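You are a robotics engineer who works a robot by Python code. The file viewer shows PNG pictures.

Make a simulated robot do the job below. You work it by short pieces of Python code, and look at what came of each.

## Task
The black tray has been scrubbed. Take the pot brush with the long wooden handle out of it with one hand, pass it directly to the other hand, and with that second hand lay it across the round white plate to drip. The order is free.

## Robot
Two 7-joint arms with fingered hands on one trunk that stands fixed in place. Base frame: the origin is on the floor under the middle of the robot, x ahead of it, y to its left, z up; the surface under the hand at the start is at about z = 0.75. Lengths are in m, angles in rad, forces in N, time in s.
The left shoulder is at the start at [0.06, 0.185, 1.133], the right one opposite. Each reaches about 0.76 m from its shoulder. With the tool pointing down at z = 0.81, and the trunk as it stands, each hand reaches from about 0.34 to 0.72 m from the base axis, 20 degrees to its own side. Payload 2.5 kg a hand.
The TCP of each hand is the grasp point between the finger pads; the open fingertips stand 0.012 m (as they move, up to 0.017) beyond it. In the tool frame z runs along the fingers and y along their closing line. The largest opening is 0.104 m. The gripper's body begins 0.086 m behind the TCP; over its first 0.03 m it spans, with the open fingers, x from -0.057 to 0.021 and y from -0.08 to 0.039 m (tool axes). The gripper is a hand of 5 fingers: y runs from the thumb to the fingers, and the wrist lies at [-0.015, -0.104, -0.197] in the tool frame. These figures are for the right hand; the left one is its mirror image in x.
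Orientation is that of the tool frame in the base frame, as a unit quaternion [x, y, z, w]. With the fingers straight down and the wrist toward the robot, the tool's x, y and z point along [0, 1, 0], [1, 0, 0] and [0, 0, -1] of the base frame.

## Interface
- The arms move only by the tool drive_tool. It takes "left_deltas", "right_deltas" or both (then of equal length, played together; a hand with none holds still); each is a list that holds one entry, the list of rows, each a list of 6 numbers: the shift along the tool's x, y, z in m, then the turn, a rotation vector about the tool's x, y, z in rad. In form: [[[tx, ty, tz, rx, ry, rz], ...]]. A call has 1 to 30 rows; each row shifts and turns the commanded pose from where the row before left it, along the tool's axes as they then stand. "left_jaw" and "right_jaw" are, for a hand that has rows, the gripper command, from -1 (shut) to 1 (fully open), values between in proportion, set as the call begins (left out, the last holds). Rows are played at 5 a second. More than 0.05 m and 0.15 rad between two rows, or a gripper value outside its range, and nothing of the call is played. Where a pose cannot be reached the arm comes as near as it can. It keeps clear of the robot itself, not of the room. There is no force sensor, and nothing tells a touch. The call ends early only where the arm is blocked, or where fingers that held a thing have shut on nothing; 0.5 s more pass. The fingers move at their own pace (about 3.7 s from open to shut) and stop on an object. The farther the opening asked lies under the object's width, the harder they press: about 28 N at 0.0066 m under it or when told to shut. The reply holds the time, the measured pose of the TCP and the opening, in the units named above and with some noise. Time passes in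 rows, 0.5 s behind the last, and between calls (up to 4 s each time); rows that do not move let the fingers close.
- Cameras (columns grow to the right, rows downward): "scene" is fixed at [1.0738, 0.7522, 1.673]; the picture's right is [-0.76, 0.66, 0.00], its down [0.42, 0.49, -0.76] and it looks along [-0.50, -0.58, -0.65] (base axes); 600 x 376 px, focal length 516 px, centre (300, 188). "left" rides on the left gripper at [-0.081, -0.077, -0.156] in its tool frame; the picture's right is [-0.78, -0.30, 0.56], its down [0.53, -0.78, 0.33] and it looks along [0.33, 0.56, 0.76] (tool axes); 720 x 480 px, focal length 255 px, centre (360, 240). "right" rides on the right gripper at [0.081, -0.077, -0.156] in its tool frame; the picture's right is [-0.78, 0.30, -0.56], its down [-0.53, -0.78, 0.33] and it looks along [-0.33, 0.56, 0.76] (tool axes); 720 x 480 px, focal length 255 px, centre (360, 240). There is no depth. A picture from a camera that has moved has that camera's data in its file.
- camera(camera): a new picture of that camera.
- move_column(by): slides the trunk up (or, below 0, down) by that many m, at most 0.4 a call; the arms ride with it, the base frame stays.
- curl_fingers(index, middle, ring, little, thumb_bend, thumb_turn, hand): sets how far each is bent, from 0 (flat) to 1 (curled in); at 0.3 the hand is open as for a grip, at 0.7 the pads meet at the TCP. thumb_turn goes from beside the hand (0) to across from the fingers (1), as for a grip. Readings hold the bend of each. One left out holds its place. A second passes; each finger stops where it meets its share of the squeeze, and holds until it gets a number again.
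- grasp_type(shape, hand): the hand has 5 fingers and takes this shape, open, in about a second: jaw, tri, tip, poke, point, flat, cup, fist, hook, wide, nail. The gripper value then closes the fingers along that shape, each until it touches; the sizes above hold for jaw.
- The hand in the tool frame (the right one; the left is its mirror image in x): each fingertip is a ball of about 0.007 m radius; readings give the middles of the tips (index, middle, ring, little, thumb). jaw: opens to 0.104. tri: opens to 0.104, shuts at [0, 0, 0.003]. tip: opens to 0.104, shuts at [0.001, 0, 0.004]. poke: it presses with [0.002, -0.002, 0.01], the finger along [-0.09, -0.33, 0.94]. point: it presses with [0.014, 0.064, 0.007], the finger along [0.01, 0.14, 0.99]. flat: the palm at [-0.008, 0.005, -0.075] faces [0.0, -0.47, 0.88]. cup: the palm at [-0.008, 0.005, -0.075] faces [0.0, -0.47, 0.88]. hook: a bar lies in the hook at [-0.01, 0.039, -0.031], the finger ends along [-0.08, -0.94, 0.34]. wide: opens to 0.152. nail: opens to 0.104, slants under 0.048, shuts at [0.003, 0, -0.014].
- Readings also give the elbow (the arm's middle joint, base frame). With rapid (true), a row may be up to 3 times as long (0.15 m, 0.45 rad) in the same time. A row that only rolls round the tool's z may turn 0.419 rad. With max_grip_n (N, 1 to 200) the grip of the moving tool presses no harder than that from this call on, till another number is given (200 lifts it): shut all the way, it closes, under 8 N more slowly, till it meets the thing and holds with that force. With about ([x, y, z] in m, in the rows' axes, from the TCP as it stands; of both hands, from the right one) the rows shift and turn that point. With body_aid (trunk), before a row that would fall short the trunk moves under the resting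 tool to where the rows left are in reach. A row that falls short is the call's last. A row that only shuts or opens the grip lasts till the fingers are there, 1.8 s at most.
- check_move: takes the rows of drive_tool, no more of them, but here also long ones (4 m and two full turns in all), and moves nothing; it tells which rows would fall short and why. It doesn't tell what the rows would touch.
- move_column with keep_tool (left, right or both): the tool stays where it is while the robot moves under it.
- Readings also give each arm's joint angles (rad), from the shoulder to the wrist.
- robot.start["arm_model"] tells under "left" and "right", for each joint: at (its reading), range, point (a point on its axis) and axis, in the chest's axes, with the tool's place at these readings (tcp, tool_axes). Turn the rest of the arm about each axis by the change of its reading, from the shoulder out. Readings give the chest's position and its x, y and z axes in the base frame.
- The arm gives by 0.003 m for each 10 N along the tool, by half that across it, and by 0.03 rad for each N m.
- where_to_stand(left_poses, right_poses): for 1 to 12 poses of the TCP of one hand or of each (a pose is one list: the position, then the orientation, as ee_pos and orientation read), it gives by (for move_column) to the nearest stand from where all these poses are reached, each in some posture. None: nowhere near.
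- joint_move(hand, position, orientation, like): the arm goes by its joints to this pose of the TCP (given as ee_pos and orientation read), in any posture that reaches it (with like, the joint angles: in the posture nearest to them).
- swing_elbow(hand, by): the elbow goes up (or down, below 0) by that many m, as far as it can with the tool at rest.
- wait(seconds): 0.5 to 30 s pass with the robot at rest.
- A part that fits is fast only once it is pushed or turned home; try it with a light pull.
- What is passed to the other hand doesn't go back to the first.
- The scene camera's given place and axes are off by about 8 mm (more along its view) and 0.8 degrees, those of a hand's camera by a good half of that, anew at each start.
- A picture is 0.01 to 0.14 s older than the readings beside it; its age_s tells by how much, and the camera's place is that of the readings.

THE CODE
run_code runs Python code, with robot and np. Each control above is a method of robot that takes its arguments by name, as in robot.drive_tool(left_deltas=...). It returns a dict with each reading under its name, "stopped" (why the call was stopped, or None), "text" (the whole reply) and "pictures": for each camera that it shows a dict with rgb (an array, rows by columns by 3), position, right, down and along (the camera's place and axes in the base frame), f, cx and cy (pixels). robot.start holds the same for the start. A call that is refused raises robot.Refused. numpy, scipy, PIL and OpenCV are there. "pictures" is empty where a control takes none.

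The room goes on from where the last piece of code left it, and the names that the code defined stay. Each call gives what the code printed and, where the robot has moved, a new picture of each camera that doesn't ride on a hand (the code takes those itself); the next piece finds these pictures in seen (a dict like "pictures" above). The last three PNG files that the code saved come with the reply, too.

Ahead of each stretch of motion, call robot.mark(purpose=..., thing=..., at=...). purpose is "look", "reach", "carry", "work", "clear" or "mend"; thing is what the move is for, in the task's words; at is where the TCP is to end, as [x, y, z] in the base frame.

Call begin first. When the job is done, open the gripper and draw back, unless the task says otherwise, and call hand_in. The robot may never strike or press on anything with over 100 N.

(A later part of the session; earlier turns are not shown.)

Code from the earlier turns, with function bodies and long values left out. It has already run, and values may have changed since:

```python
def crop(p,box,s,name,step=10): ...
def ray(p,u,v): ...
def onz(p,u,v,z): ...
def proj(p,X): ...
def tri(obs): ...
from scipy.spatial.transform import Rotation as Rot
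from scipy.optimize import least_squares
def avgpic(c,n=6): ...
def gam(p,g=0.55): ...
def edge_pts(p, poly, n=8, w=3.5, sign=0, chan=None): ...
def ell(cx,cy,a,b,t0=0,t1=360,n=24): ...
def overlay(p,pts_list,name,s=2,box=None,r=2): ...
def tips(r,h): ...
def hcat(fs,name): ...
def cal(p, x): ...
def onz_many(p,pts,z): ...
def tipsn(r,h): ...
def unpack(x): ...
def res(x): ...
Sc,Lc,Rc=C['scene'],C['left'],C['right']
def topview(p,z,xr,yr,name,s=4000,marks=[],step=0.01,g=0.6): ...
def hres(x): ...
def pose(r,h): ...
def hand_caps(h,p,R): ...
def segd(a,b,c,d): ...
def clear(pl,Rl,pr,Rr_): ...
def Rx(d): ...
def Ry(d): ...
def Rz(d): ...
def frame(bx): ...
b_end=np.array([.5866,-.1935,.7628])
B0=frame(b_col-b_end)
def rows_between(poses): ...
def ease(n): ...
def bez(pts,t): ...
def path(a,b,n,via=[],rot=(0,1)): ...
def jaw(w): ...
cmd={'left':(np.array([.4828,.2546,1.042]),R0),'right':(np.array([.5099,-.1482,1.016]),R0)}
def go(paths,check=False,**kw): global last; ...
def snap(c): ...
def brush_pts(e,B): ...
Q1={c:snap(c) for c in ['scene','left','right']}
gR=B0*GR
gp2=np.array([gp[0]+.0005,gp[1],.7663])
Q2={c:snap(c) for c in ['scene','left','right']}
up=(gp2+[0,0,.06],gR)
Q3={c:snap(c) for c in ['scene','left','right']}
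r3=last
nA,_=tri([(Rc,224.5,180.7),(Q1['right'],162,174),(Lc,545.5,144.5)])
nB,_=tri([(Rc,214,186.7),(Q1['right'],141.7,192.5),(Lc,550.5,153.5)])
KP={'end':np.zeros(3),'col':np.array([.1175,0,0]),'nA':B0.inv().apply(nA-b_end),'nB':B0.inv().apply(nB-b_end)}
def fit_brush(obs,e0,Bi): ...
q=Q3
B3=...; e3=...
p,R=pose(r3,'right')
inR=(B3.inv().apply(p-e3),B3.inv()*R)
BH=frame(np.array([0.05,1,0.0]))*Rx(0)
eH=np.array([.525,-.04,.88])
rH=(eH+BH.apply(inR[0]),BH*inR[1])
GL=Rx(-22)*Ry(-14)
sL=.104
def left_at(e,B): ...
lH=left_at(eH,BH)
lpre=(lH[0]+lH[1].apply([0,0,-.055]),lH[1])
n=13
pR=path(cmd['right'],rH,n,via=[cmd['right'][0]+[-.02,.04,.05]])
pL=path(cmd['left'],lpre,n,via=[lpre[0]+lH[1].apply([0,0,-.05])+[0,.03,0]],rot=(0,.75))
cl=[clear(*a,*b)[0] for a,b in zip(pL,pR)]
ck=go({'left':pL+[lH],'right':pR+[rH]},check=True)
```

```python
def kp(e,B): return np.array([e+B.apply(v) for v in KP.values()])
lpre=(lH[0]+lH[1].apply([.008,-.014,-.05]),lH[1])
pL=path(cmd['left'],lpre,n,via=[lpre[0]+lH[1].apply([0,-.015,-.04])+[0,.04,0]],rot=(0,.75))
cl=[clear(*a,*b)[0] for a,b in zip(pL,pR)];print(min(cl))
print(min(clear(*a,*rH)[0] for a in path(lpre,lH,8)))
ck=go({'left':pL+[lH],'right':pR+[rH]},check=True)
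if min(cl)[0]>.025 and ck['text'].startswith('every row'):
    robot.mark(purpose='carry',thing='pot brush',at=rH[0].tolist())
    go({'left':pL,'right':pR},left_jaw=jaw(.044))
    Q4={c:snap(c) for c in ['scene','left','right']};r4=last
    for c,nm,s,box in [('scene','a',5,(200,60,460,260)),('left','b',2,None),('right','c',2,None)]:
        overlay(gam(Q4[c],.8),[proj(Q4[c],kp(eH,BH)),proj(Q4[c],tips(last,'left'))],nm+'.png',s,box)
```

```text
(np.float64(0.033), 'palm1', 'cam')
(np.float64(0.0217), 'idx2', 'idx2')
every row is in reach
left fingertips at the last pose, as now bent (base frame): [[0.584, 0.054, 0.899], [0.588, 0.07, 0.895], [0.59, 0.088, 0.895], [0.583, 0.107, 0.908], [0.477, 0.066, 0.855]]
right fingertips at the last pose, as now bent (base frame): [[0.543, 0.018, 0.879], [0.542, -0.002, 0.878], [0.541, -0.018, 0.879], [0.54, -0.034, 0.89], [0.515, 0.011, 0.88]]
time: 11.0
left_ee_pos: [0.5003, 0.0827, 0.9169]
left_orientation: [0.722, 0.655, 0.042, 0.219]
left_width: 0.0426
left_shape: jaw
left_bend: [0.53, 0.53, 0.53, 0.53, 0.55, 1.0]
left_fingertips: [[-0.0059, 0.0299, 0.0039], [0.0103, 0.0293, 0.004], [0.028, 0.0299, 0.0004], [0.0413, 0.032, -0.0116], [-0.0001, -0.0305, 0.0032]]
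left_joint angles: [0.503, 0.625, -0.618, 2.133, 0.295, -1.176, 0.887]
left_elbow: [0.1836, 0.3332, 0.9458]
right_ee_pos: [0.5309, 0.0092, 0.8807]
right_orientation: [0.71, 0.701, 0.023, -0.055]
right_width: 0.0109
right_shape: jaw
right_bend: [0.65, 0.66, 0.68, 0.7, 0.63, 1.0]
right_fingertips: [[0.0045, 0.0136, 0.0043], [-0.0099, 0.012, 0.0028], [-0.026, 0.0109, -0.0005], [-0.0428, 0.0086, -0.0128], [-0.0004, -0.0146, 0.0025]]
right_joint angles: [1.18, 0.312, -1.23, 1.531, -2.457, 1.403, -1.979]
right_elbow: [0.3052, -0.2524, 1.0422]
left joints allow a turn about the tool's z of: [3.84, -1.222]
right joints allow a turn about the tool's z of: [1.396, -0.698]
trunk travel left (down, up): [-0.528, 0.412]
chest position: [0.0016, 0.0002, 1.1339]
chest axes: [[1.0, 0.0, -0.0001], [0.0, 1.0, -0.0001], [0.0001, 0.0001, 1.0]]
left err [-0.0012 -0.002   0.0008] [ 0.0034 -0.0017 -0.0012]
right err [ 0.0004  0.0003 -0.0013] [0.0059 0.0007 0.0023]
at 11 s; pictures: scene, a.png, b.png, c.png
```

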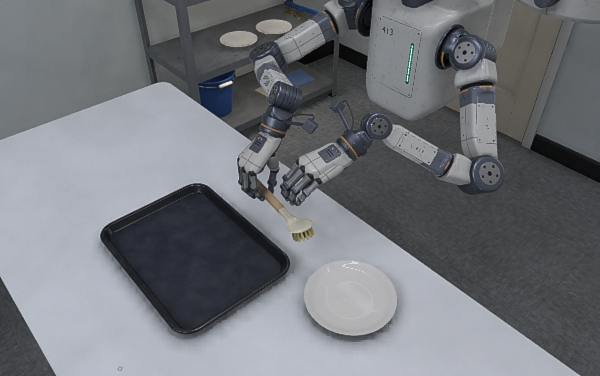

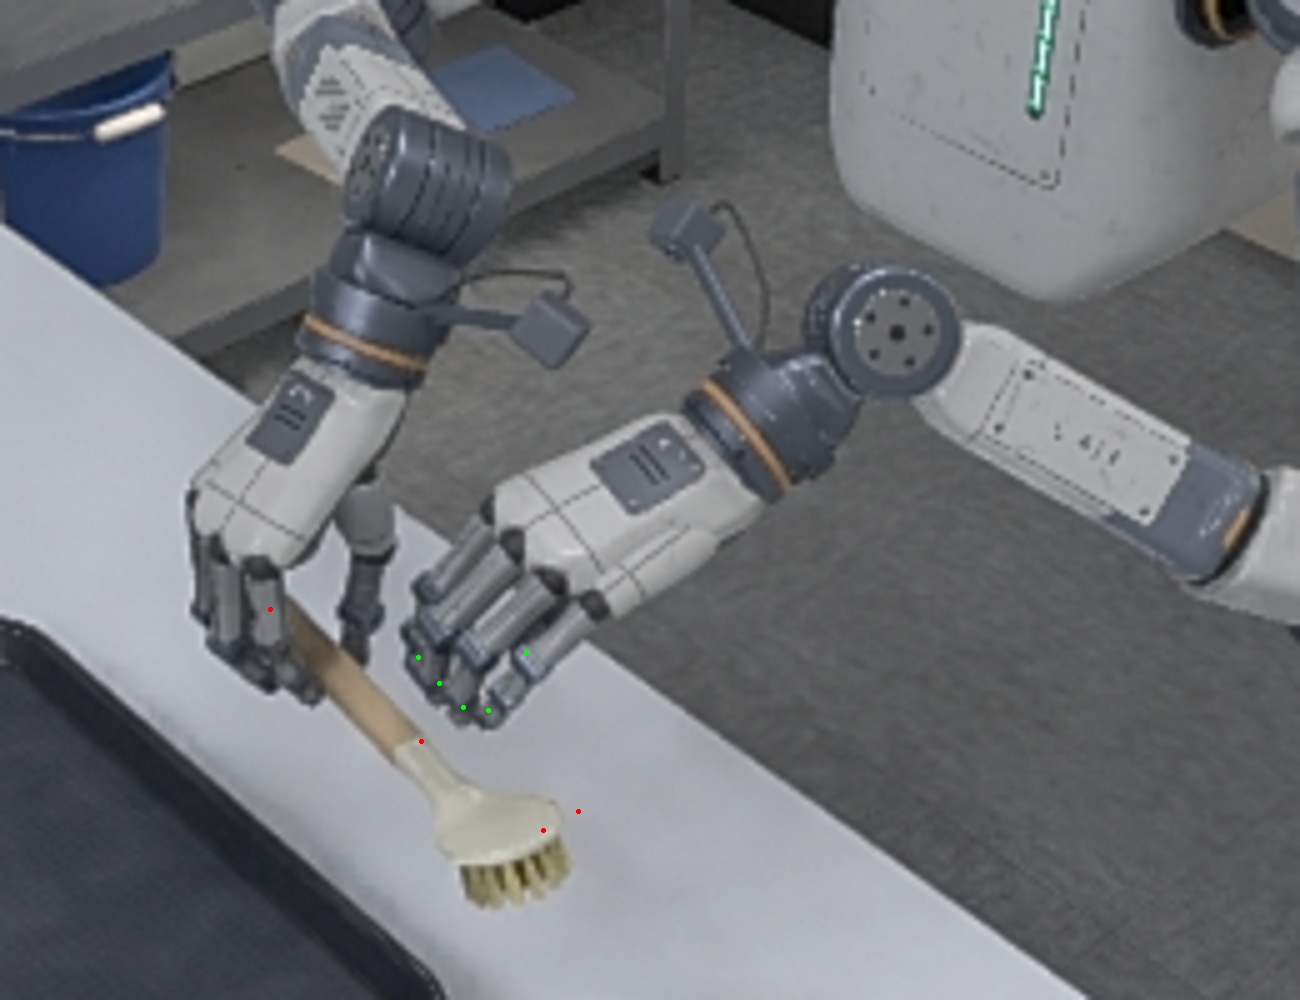

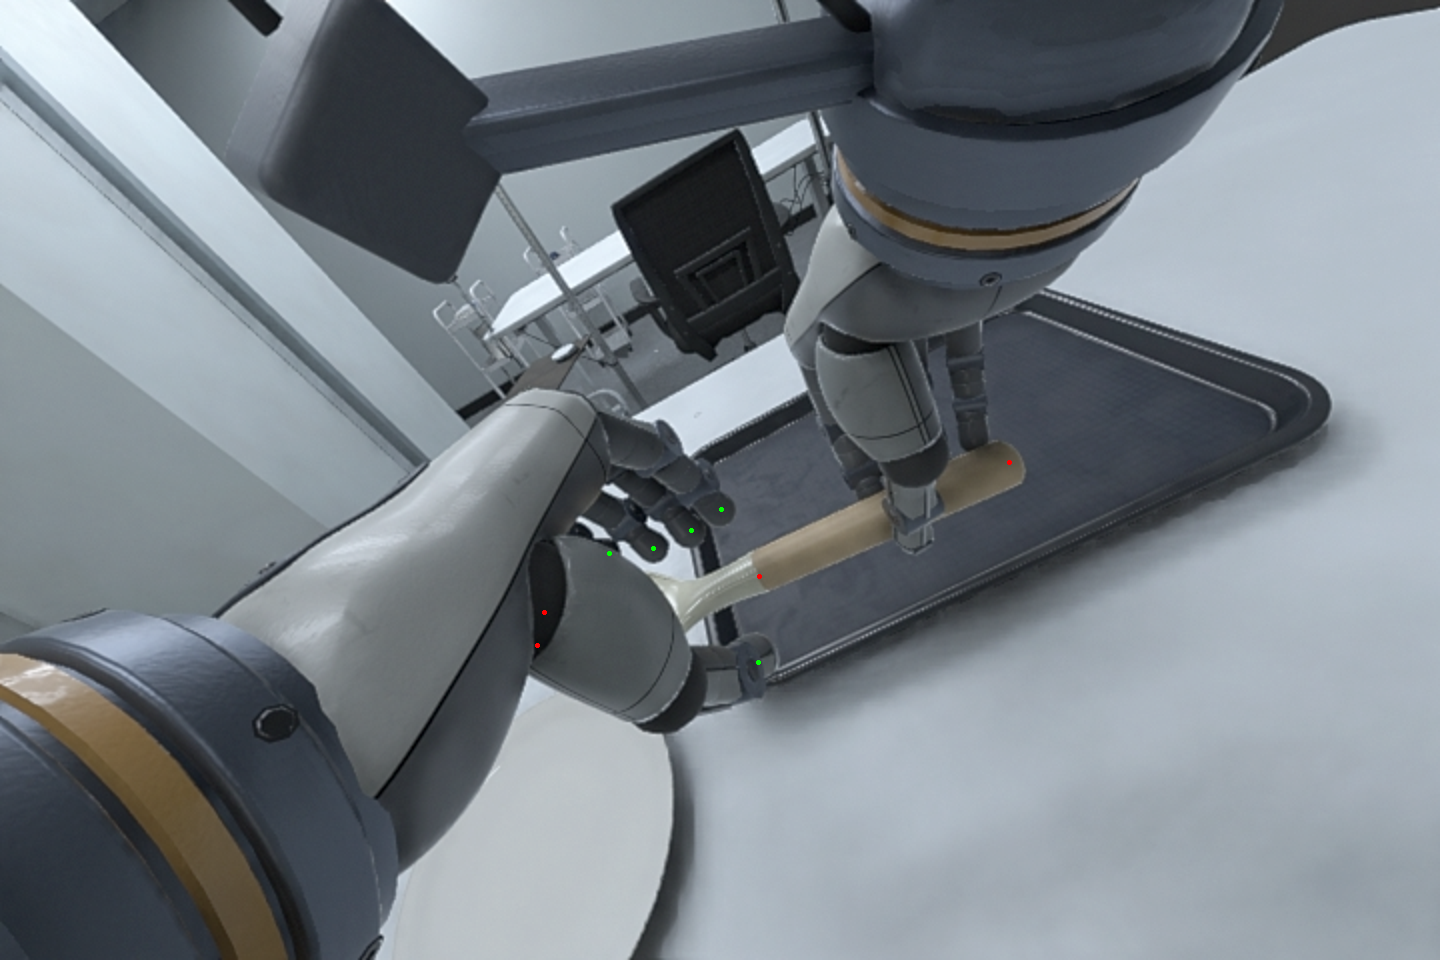

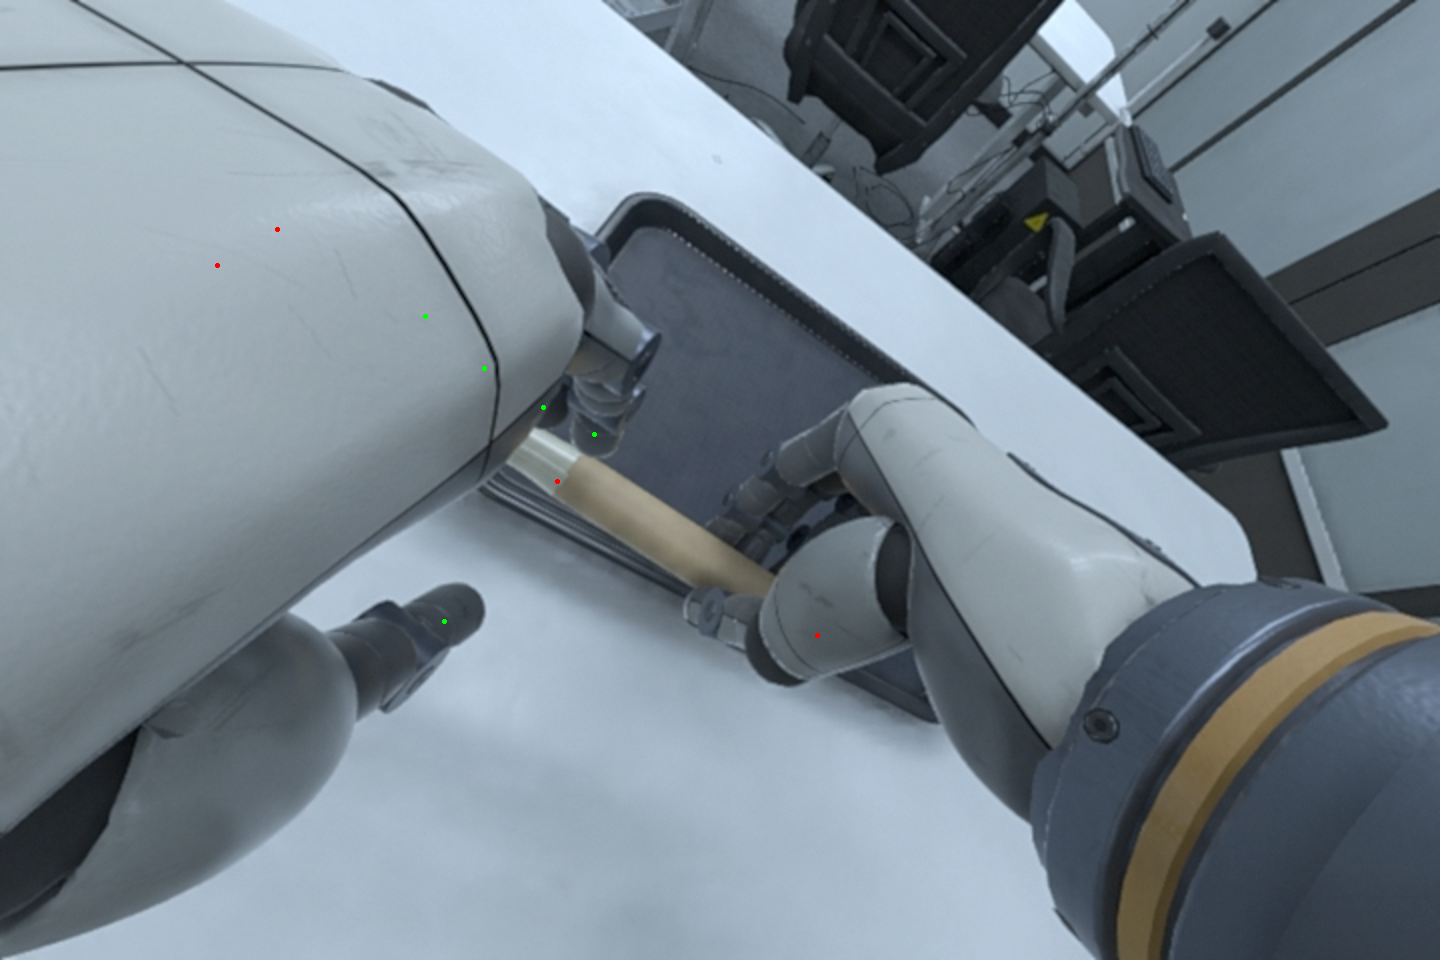

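```python
q={c:snap(c) for c in ['scene','left','right']}
crop(gam(q['scene'],.8),(235,160,335,250),11,'a.png')
crop(gam(q['left'],.8),(310,200,530,350),6,'b.png')
crop(gam(q['right'],.8),(200,180,420,350),6,'c.png')
print(np.abs(q['left']['rgb'].astype(int)-Q4['left']['rgb']).mean())
obs=[(q['scene'],'col',200+408/5,60+751/5,.7),(q['left'],'col',380,285.5,1),(q['left'],'end',507,232,1.5),(q['right'],'col',284.5,238,1.5),
(q['scene'],'nA',200+522/5,60+834/5,1.5),(q['scene'],'nB',200+557/5,60+817/5,1.5)]
e4,B4=fit_brush(obs,eH,BH);print(e4-eH,(BH.inv()*B4).as_euler('XYZ',degrees=True),kp(e4,B4))
print(tri([(p,u,v) for p,k,u,v,s in obs if k=='col']),tips(last,'right'))
```

```text
0.8805439814814815
res [ 0.4 -0.9  0.9 -0.5 -0.5  0.5 -0.2 -0.5  0.2  0.5  0.4  0.5]
[ 0.001  -0.0016 -0.0034] [-0.7745  0.5786  2.0746] [[ 0.526  -0.0416  0.8766]
 [ 0.5361  0.0754  0.8778]
 [ 0.5547  0.1724  0.9055]
 [ 0.5365  0.1745  0.9052]]
(array([0.5368, 0.0757, 0.8767]), [array([ 0.1, -0.1]), array([ 0.9, -0.1]), array([-0.5, -1. ])]) [[ 0.5444  0.014   0.8763]
 [ 0.5426 -0.0005  0.8763]
 [ 0.5414 -0.0168  0.8778]
 [ 0.5394 -0.0348  0.8883]
 [ 0.5162  0.0092  0.8788]]
at 11 s; pictures: a.png, b.png, c.png
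```

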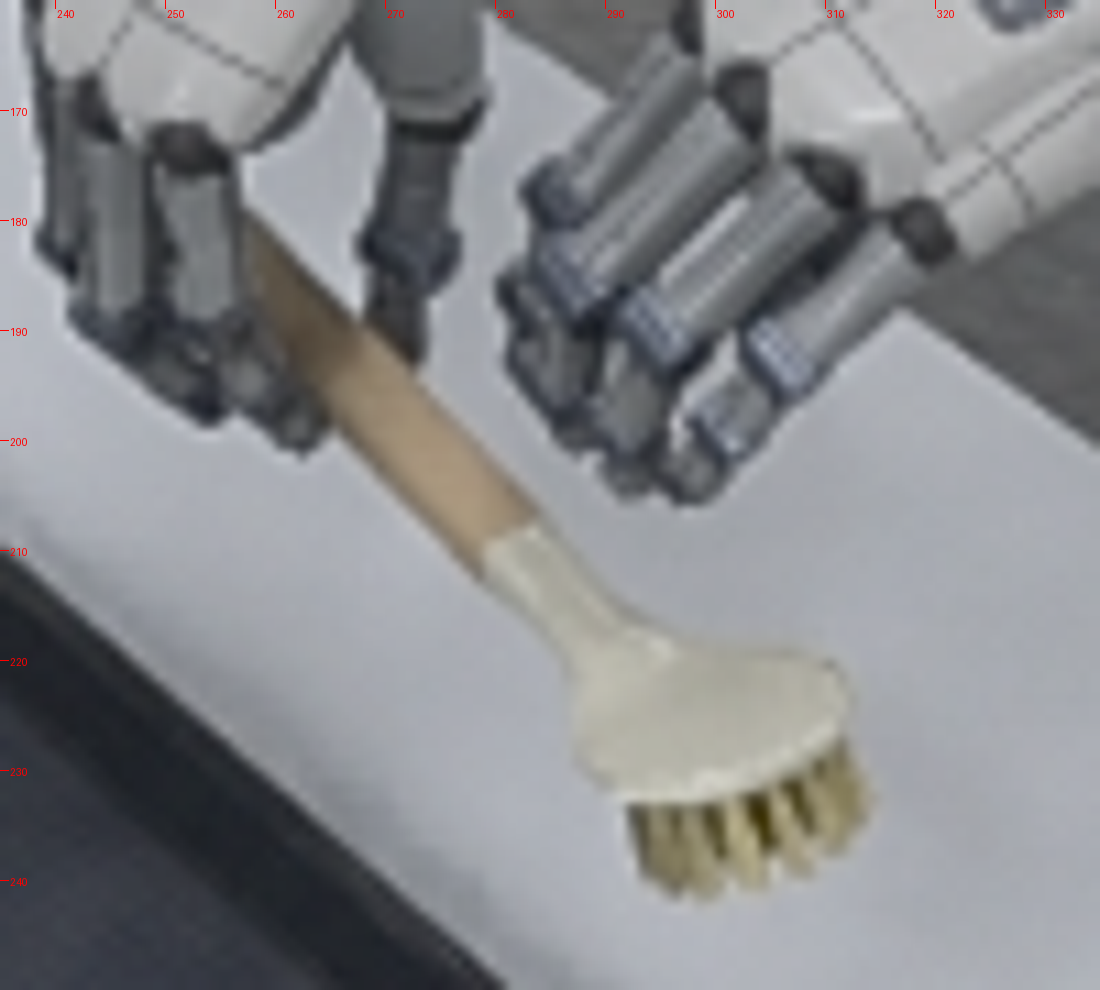

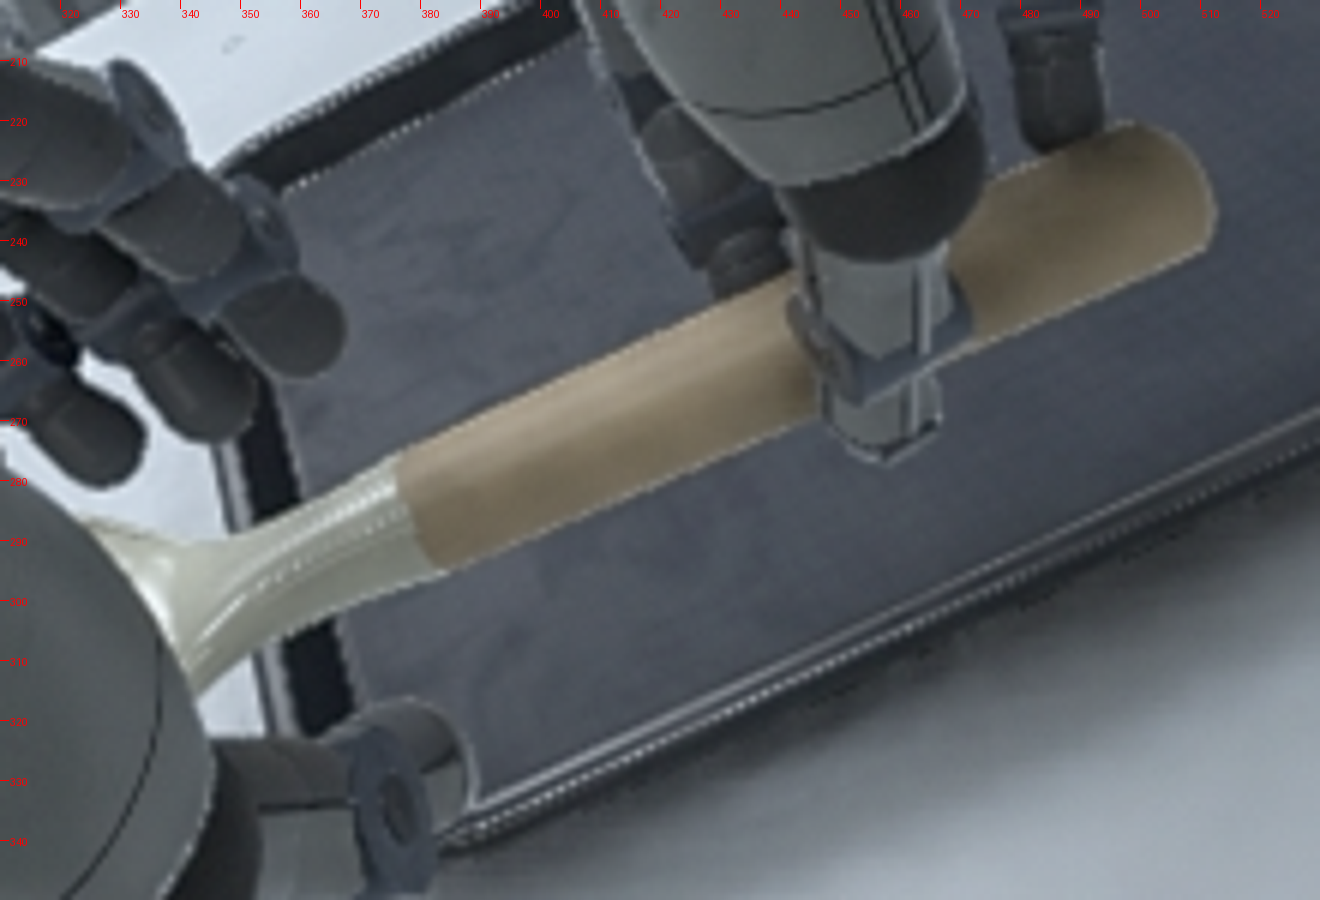

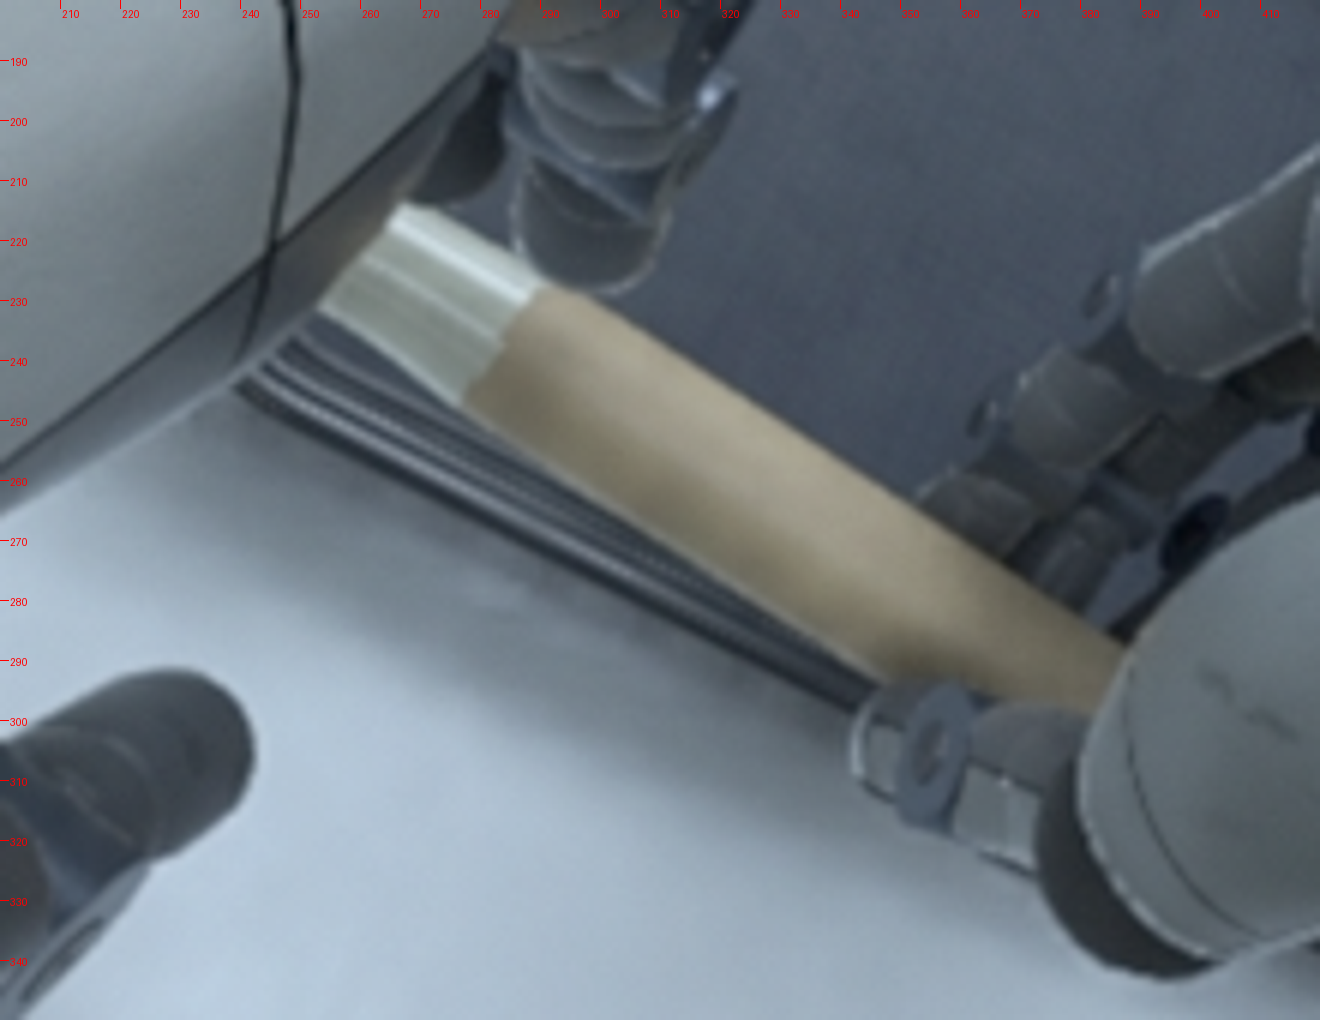

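```python
GL=Rx(-22)*Ry(-14)*Rz(2);sL=.104
lH=left_at(e4+[.0003,0,-.0003],B4);lH=(lH[0]+lH[1].apply([0,0,.001]),lH[1])
pL=path(cmd['left'],lH,7,via=[lH[0]+lH[1].apply([0,0,-.022])])
print([tuple(x) for x in clear(*lH,*pose(last,'right'))[:5]])
ft=np.array(last['left_fingertips'])
for p,R in pL: 
    t=B4.inv().apply(p+R.apply(ft)-e4);print(np.hypot(t[:,1],t[:,2]),t[:,0])
ck=go({'left':pL},check=True)
if ck['text'].startswith('every row') and min(clear(*a,*rH)[0] for a in pL)[0]>.017:
    robot.mark(purpose='reach',thing='pot brush',at=lH[0].tolist())
    go({'left':pL})
    Q5={c:snap(c) for c in ['scene','left','right']};r5=last
    for c,nm,s,box in [('scene','a',6,(220,90,400,260)),('left','b',4,(250,160,560,400)),('right','c',4,(150,130,460,370))]:
        overlay(gam(Q5[c],.8),[proj(Q5[c],kp(e4,B4)),proj(Q5[c],tips(last,'left'))],nm+'.png',s,box)
    print(B4.inv().apply(tips(last,'left')-e4))
```

```text
[(np.float64(0.0171), 'idx2', 'idx2'), (np.float64(0.0197), 'idx1', 'idx1'), (np.float64(0.0206), 'idx2', 'idx1'), (np.float64(0.0236), 'idx1', 'idx2'), (np.float64(0.0268), 'idx1', 'palm1')]
[0.0478 0.0437 0.0429 0.0515 0.0668] [0.1186 0.1343 0.1524 0.1682 0.1222]
[0.0457 0.0416 0.0409 0.0495 0.0639] [0.1172 0.1329 0.1509 0.1668 0.121 ]
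[0.0407 0.0367 0.0361 0.0445 0.0565] [0.1135 0.1292 0.1473 0.1631 0.1179]
[0.035  0.0315 0.0312 0.0389 0.0468] [0.1087 0.1244 0.1424 0.1582 0.1139]
[0.0308 0.0284 0.0287 0.0348 0.0376] [0.1036 0.1193 0.1374 0.1532 0.1098]
[0.0294 0.0286 0.0295 0.0332 0.0318] [0.0993 0.1151 0.1331 0.1488 0.1063]
[0.0299 0.0303 0.0316 0.0334 0.0306] [0.0966 0.1123 0.1303 0.146  0.1042]
[0.0303 0.0313 0.0327 0.0336 0.031 ] [0.0956 0.1113 0.1293 0.1451 0.1035]
every row is in reach
left fingertips at the last pose, as now bent (base frame): [[0.563, 0.051, 0.884], [0.566, 0.067, 0.881], [0.569, 0.084, 0.882], [0.57, 0.101, 0.89], [0.51, 0.064, 0.861]]
time: 12.7
left_ee_pos: [0.5359, 0.0628, 0.8747]
left_orientation: [0.743, 0.63, 0.049, 0.219]
left_width: 0.0426
left_shape: jaw
left_bend: [0.53, 0.53, 0.53, 0.53, 0.55, 1.0]
left_fingertips: [[-0.0059, 0.0299, 0.0039], [0.0103, 0.0293, 0.004], [0.028, 0.0299, 0.0004], [0.0413, 0.032, -0.0116], [-0.0001, -0.0305, 0.0032]]
left_joint angles: [0.522, 0.536, -0.693, 1.899, 0.25, -0.97, 0.803]
left_elbow: [0.1912, 0.3083, 0.9349]
right_ee_pos: [0.5309, 0.009, 0.8807]
right_orientation: [0.71, 0.701, 0.023, -0.055]
right_width: 0.0107
right_shape: jaw
right_bend: [0.65, 0.66, 0.68, 0.7, 0.63, 1.0]
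right_fingertips: [[0.0017, 0.0126, 0.0046], [-0.0099, 0.012, 0.0028], [-0.026, 0.0109, -0.0005], [-0.0443, 0.0089, -0.0134], [-0.0006, -0.0153, 0.0027]]
right_joint angles: [1.18, 0.312, -1.23, 1.531, -2.457, 1.401, -1.979]
right_elbow: [0.3052, -0.2524, 1.0422]
left joints allow a turn about the tool's z of: [0.698, -1.222]
trunk travel left (down, up): [-0.528, 0.412]
chest position: [0.0016, 0.0001, 1.1339]
chest axes: [[1.0, 0.0, -0.0001], [0.0, 1.0, 0.0], [0.0001, 0.0, 1.0]]
left err [-0.0004  0.0016  0.    ] [ 0.0052 -0.0007 -0.0089]
[[ 0.0974  0.0292 -0.006 ]
 [ 0.1131  0.0306 -0.0022]
 [ 0.1311  0.0319 -0.0019]
 [ 0.1469  0.031  -0.0106]
 [ 0.1048 -0.0263  0.0173]]
at 13 s; pictures: scene, a.png, b.png, c.png
```

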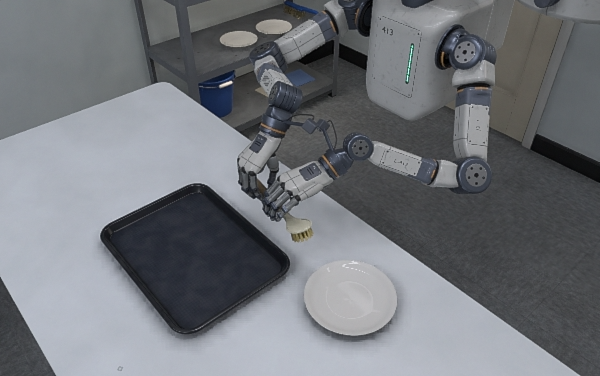

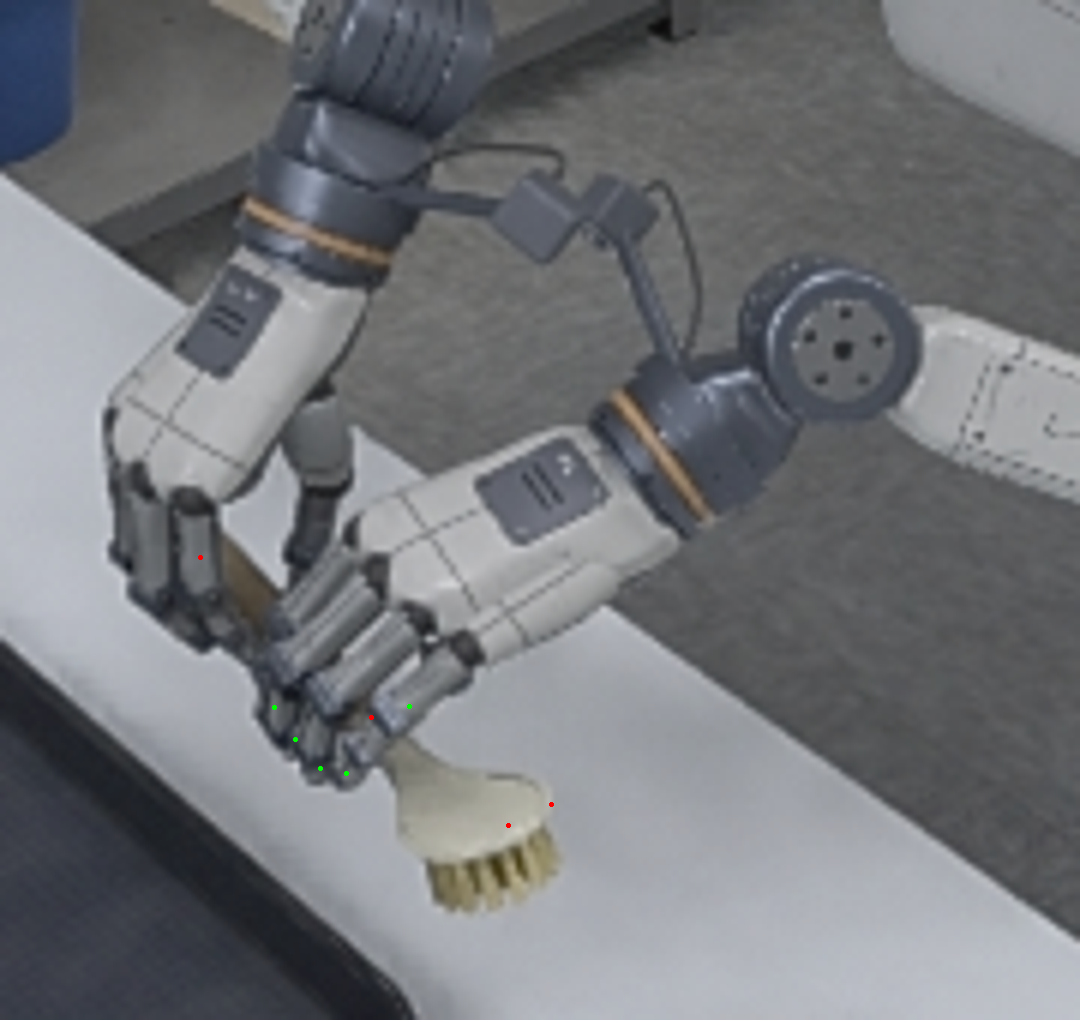

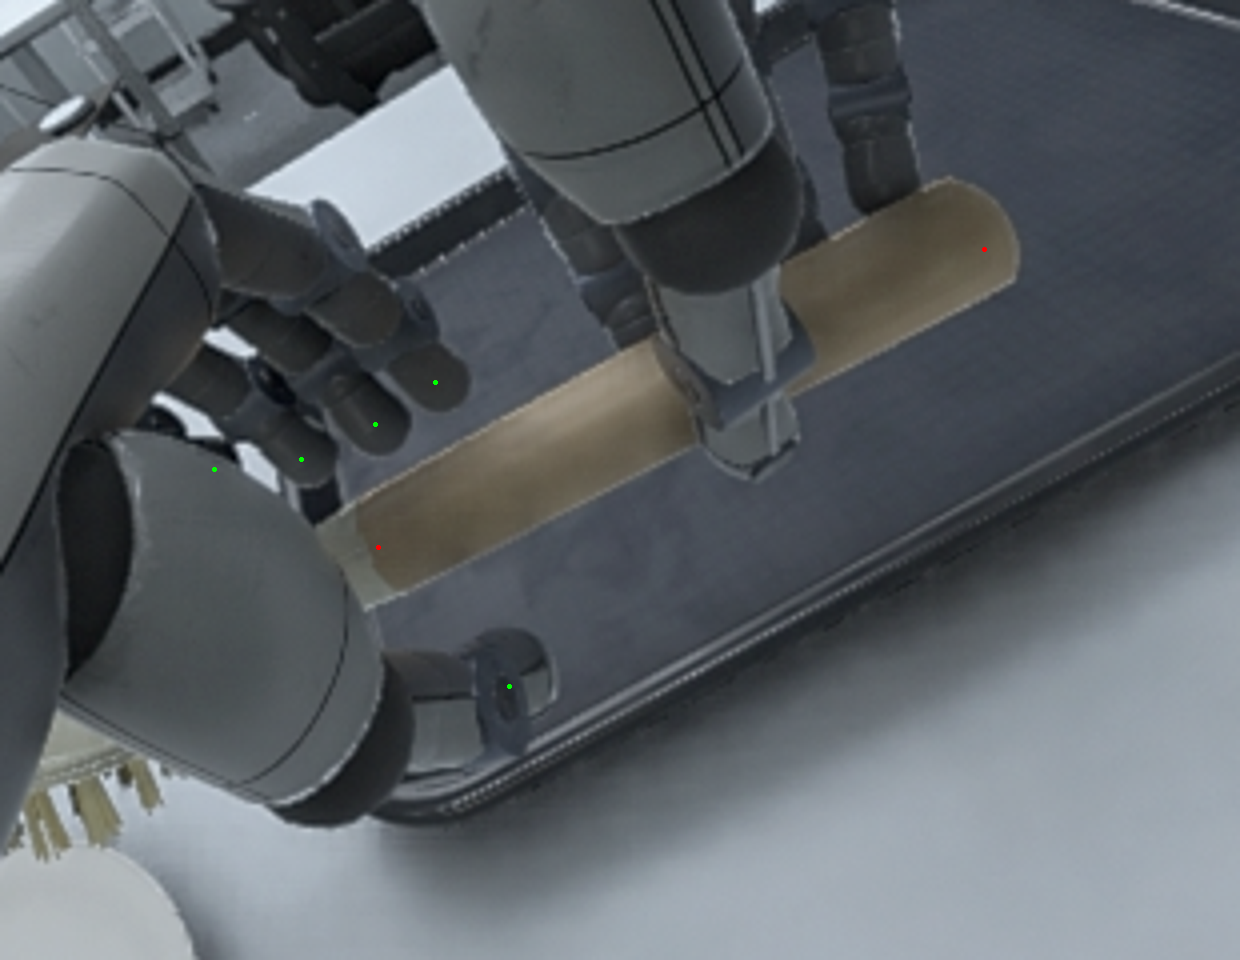

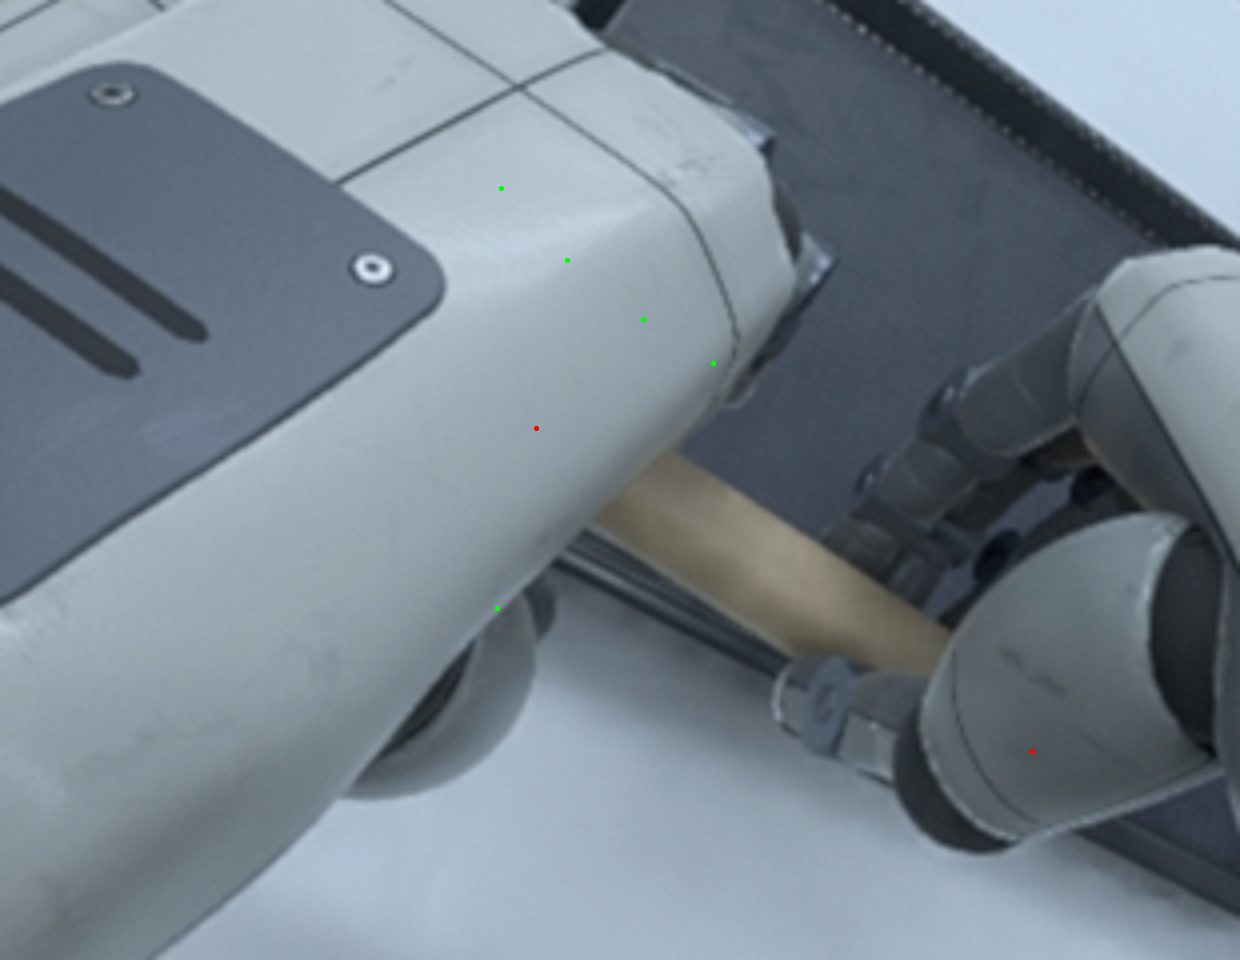

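```python
robot.mark(purpose='reach',thing='pot brush',at=lH[0].tolist())
go({'left':[cmd['left']]*2},left_jaw=-1)
Q6={c:snap(c) for c in ['scene','left','right']};r6=last
for c,nm,s,box in [('scene','a',6,(220,90,400,260)),('left','b',4,(230,160,560,400)),('right','c',4,(150,130,460,370))]:
    overlay(gam(Q6[c],.8),[proj(Q6[c],kp(e4,B4)),proj(Q6[c],tips(last,'left'))],nm+'.png',s,box)
print(B4.inv().apply(tips(last,'left')-e4))
```

```text
time: 14.8
left_ee_pos: [0.5333, 0.0616, 0.8724]
left_orientation: [0.748, 0.624, 0.05, 0.219]
left_width: 0.0066
left_shape: jaw
left_bend: [0.71, 0.72, 0.71, 0.71, 0.68, 1.0]
left_fingertips: [[-0.0021, 0.006, 0.0019], [0.0102, 0.0006, 0.0003], [0.0273, 0.0048, 0.0014], [0.0423, 0.0065, -0.0129], [-0.0004, -0.0032, -0.0008]]
left_joint angles: [0.522, 0.541, -0.698, 1.895, 0.262, -0.958, 0.791]
left_elbow: [0.1924, 0.3135, 0.9334]
right_ee_pos: [0.5316, 0.0106, 0.8847]
right_orientation: [0.708, 0.703, 0.029, -0.055]
right_width: 0.0102
right_shape: jaw
right_bend: [0.67, 0.65, 0.65, 0.7, 0.63, 1.0]
right_fingertips: [[0.0046, 0.0119, 0.0037], [-0.0127, 0.0133, 0.0041], [-0.0282, 0.0148, 0.0021], [-0.0417, 0.0083, -0.0118], [-0.0027, -0.0157, 0.0021]]
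right_joint angles: [1.183, 0.314, -1.225, 1.532, -2.454, 1.398, -1.983]
right_elbow: [0.3046, -0.25, 1.0417]
left joints allow a turn about the tool's z of: [0.698, -1.222]
trunk travel left (down, up): [-0.528, 0.412]
chest position: [0.0015, 0.0001, 1.1339]
chest axes: [[1.0, 0.0, 0.0], [0.0, 1.0, 0.0], [0.0, 0.0, 1.0]]
left err [-0.003   0.0004 -0.0023] [ 0.0056 -0.0023  0.0068]
[[ 0.1007  0.0043  0.0042]
 [ 0.1132  0.0003  0.0074]
 [ 0.1293  0.0068  0.0104]
 [ 0.1473  0.0052  0.    ]
 [ 0.1034 -0.005   0.0056]]
at 15 s; pictures: scene, a.png, b.png, c.png
```

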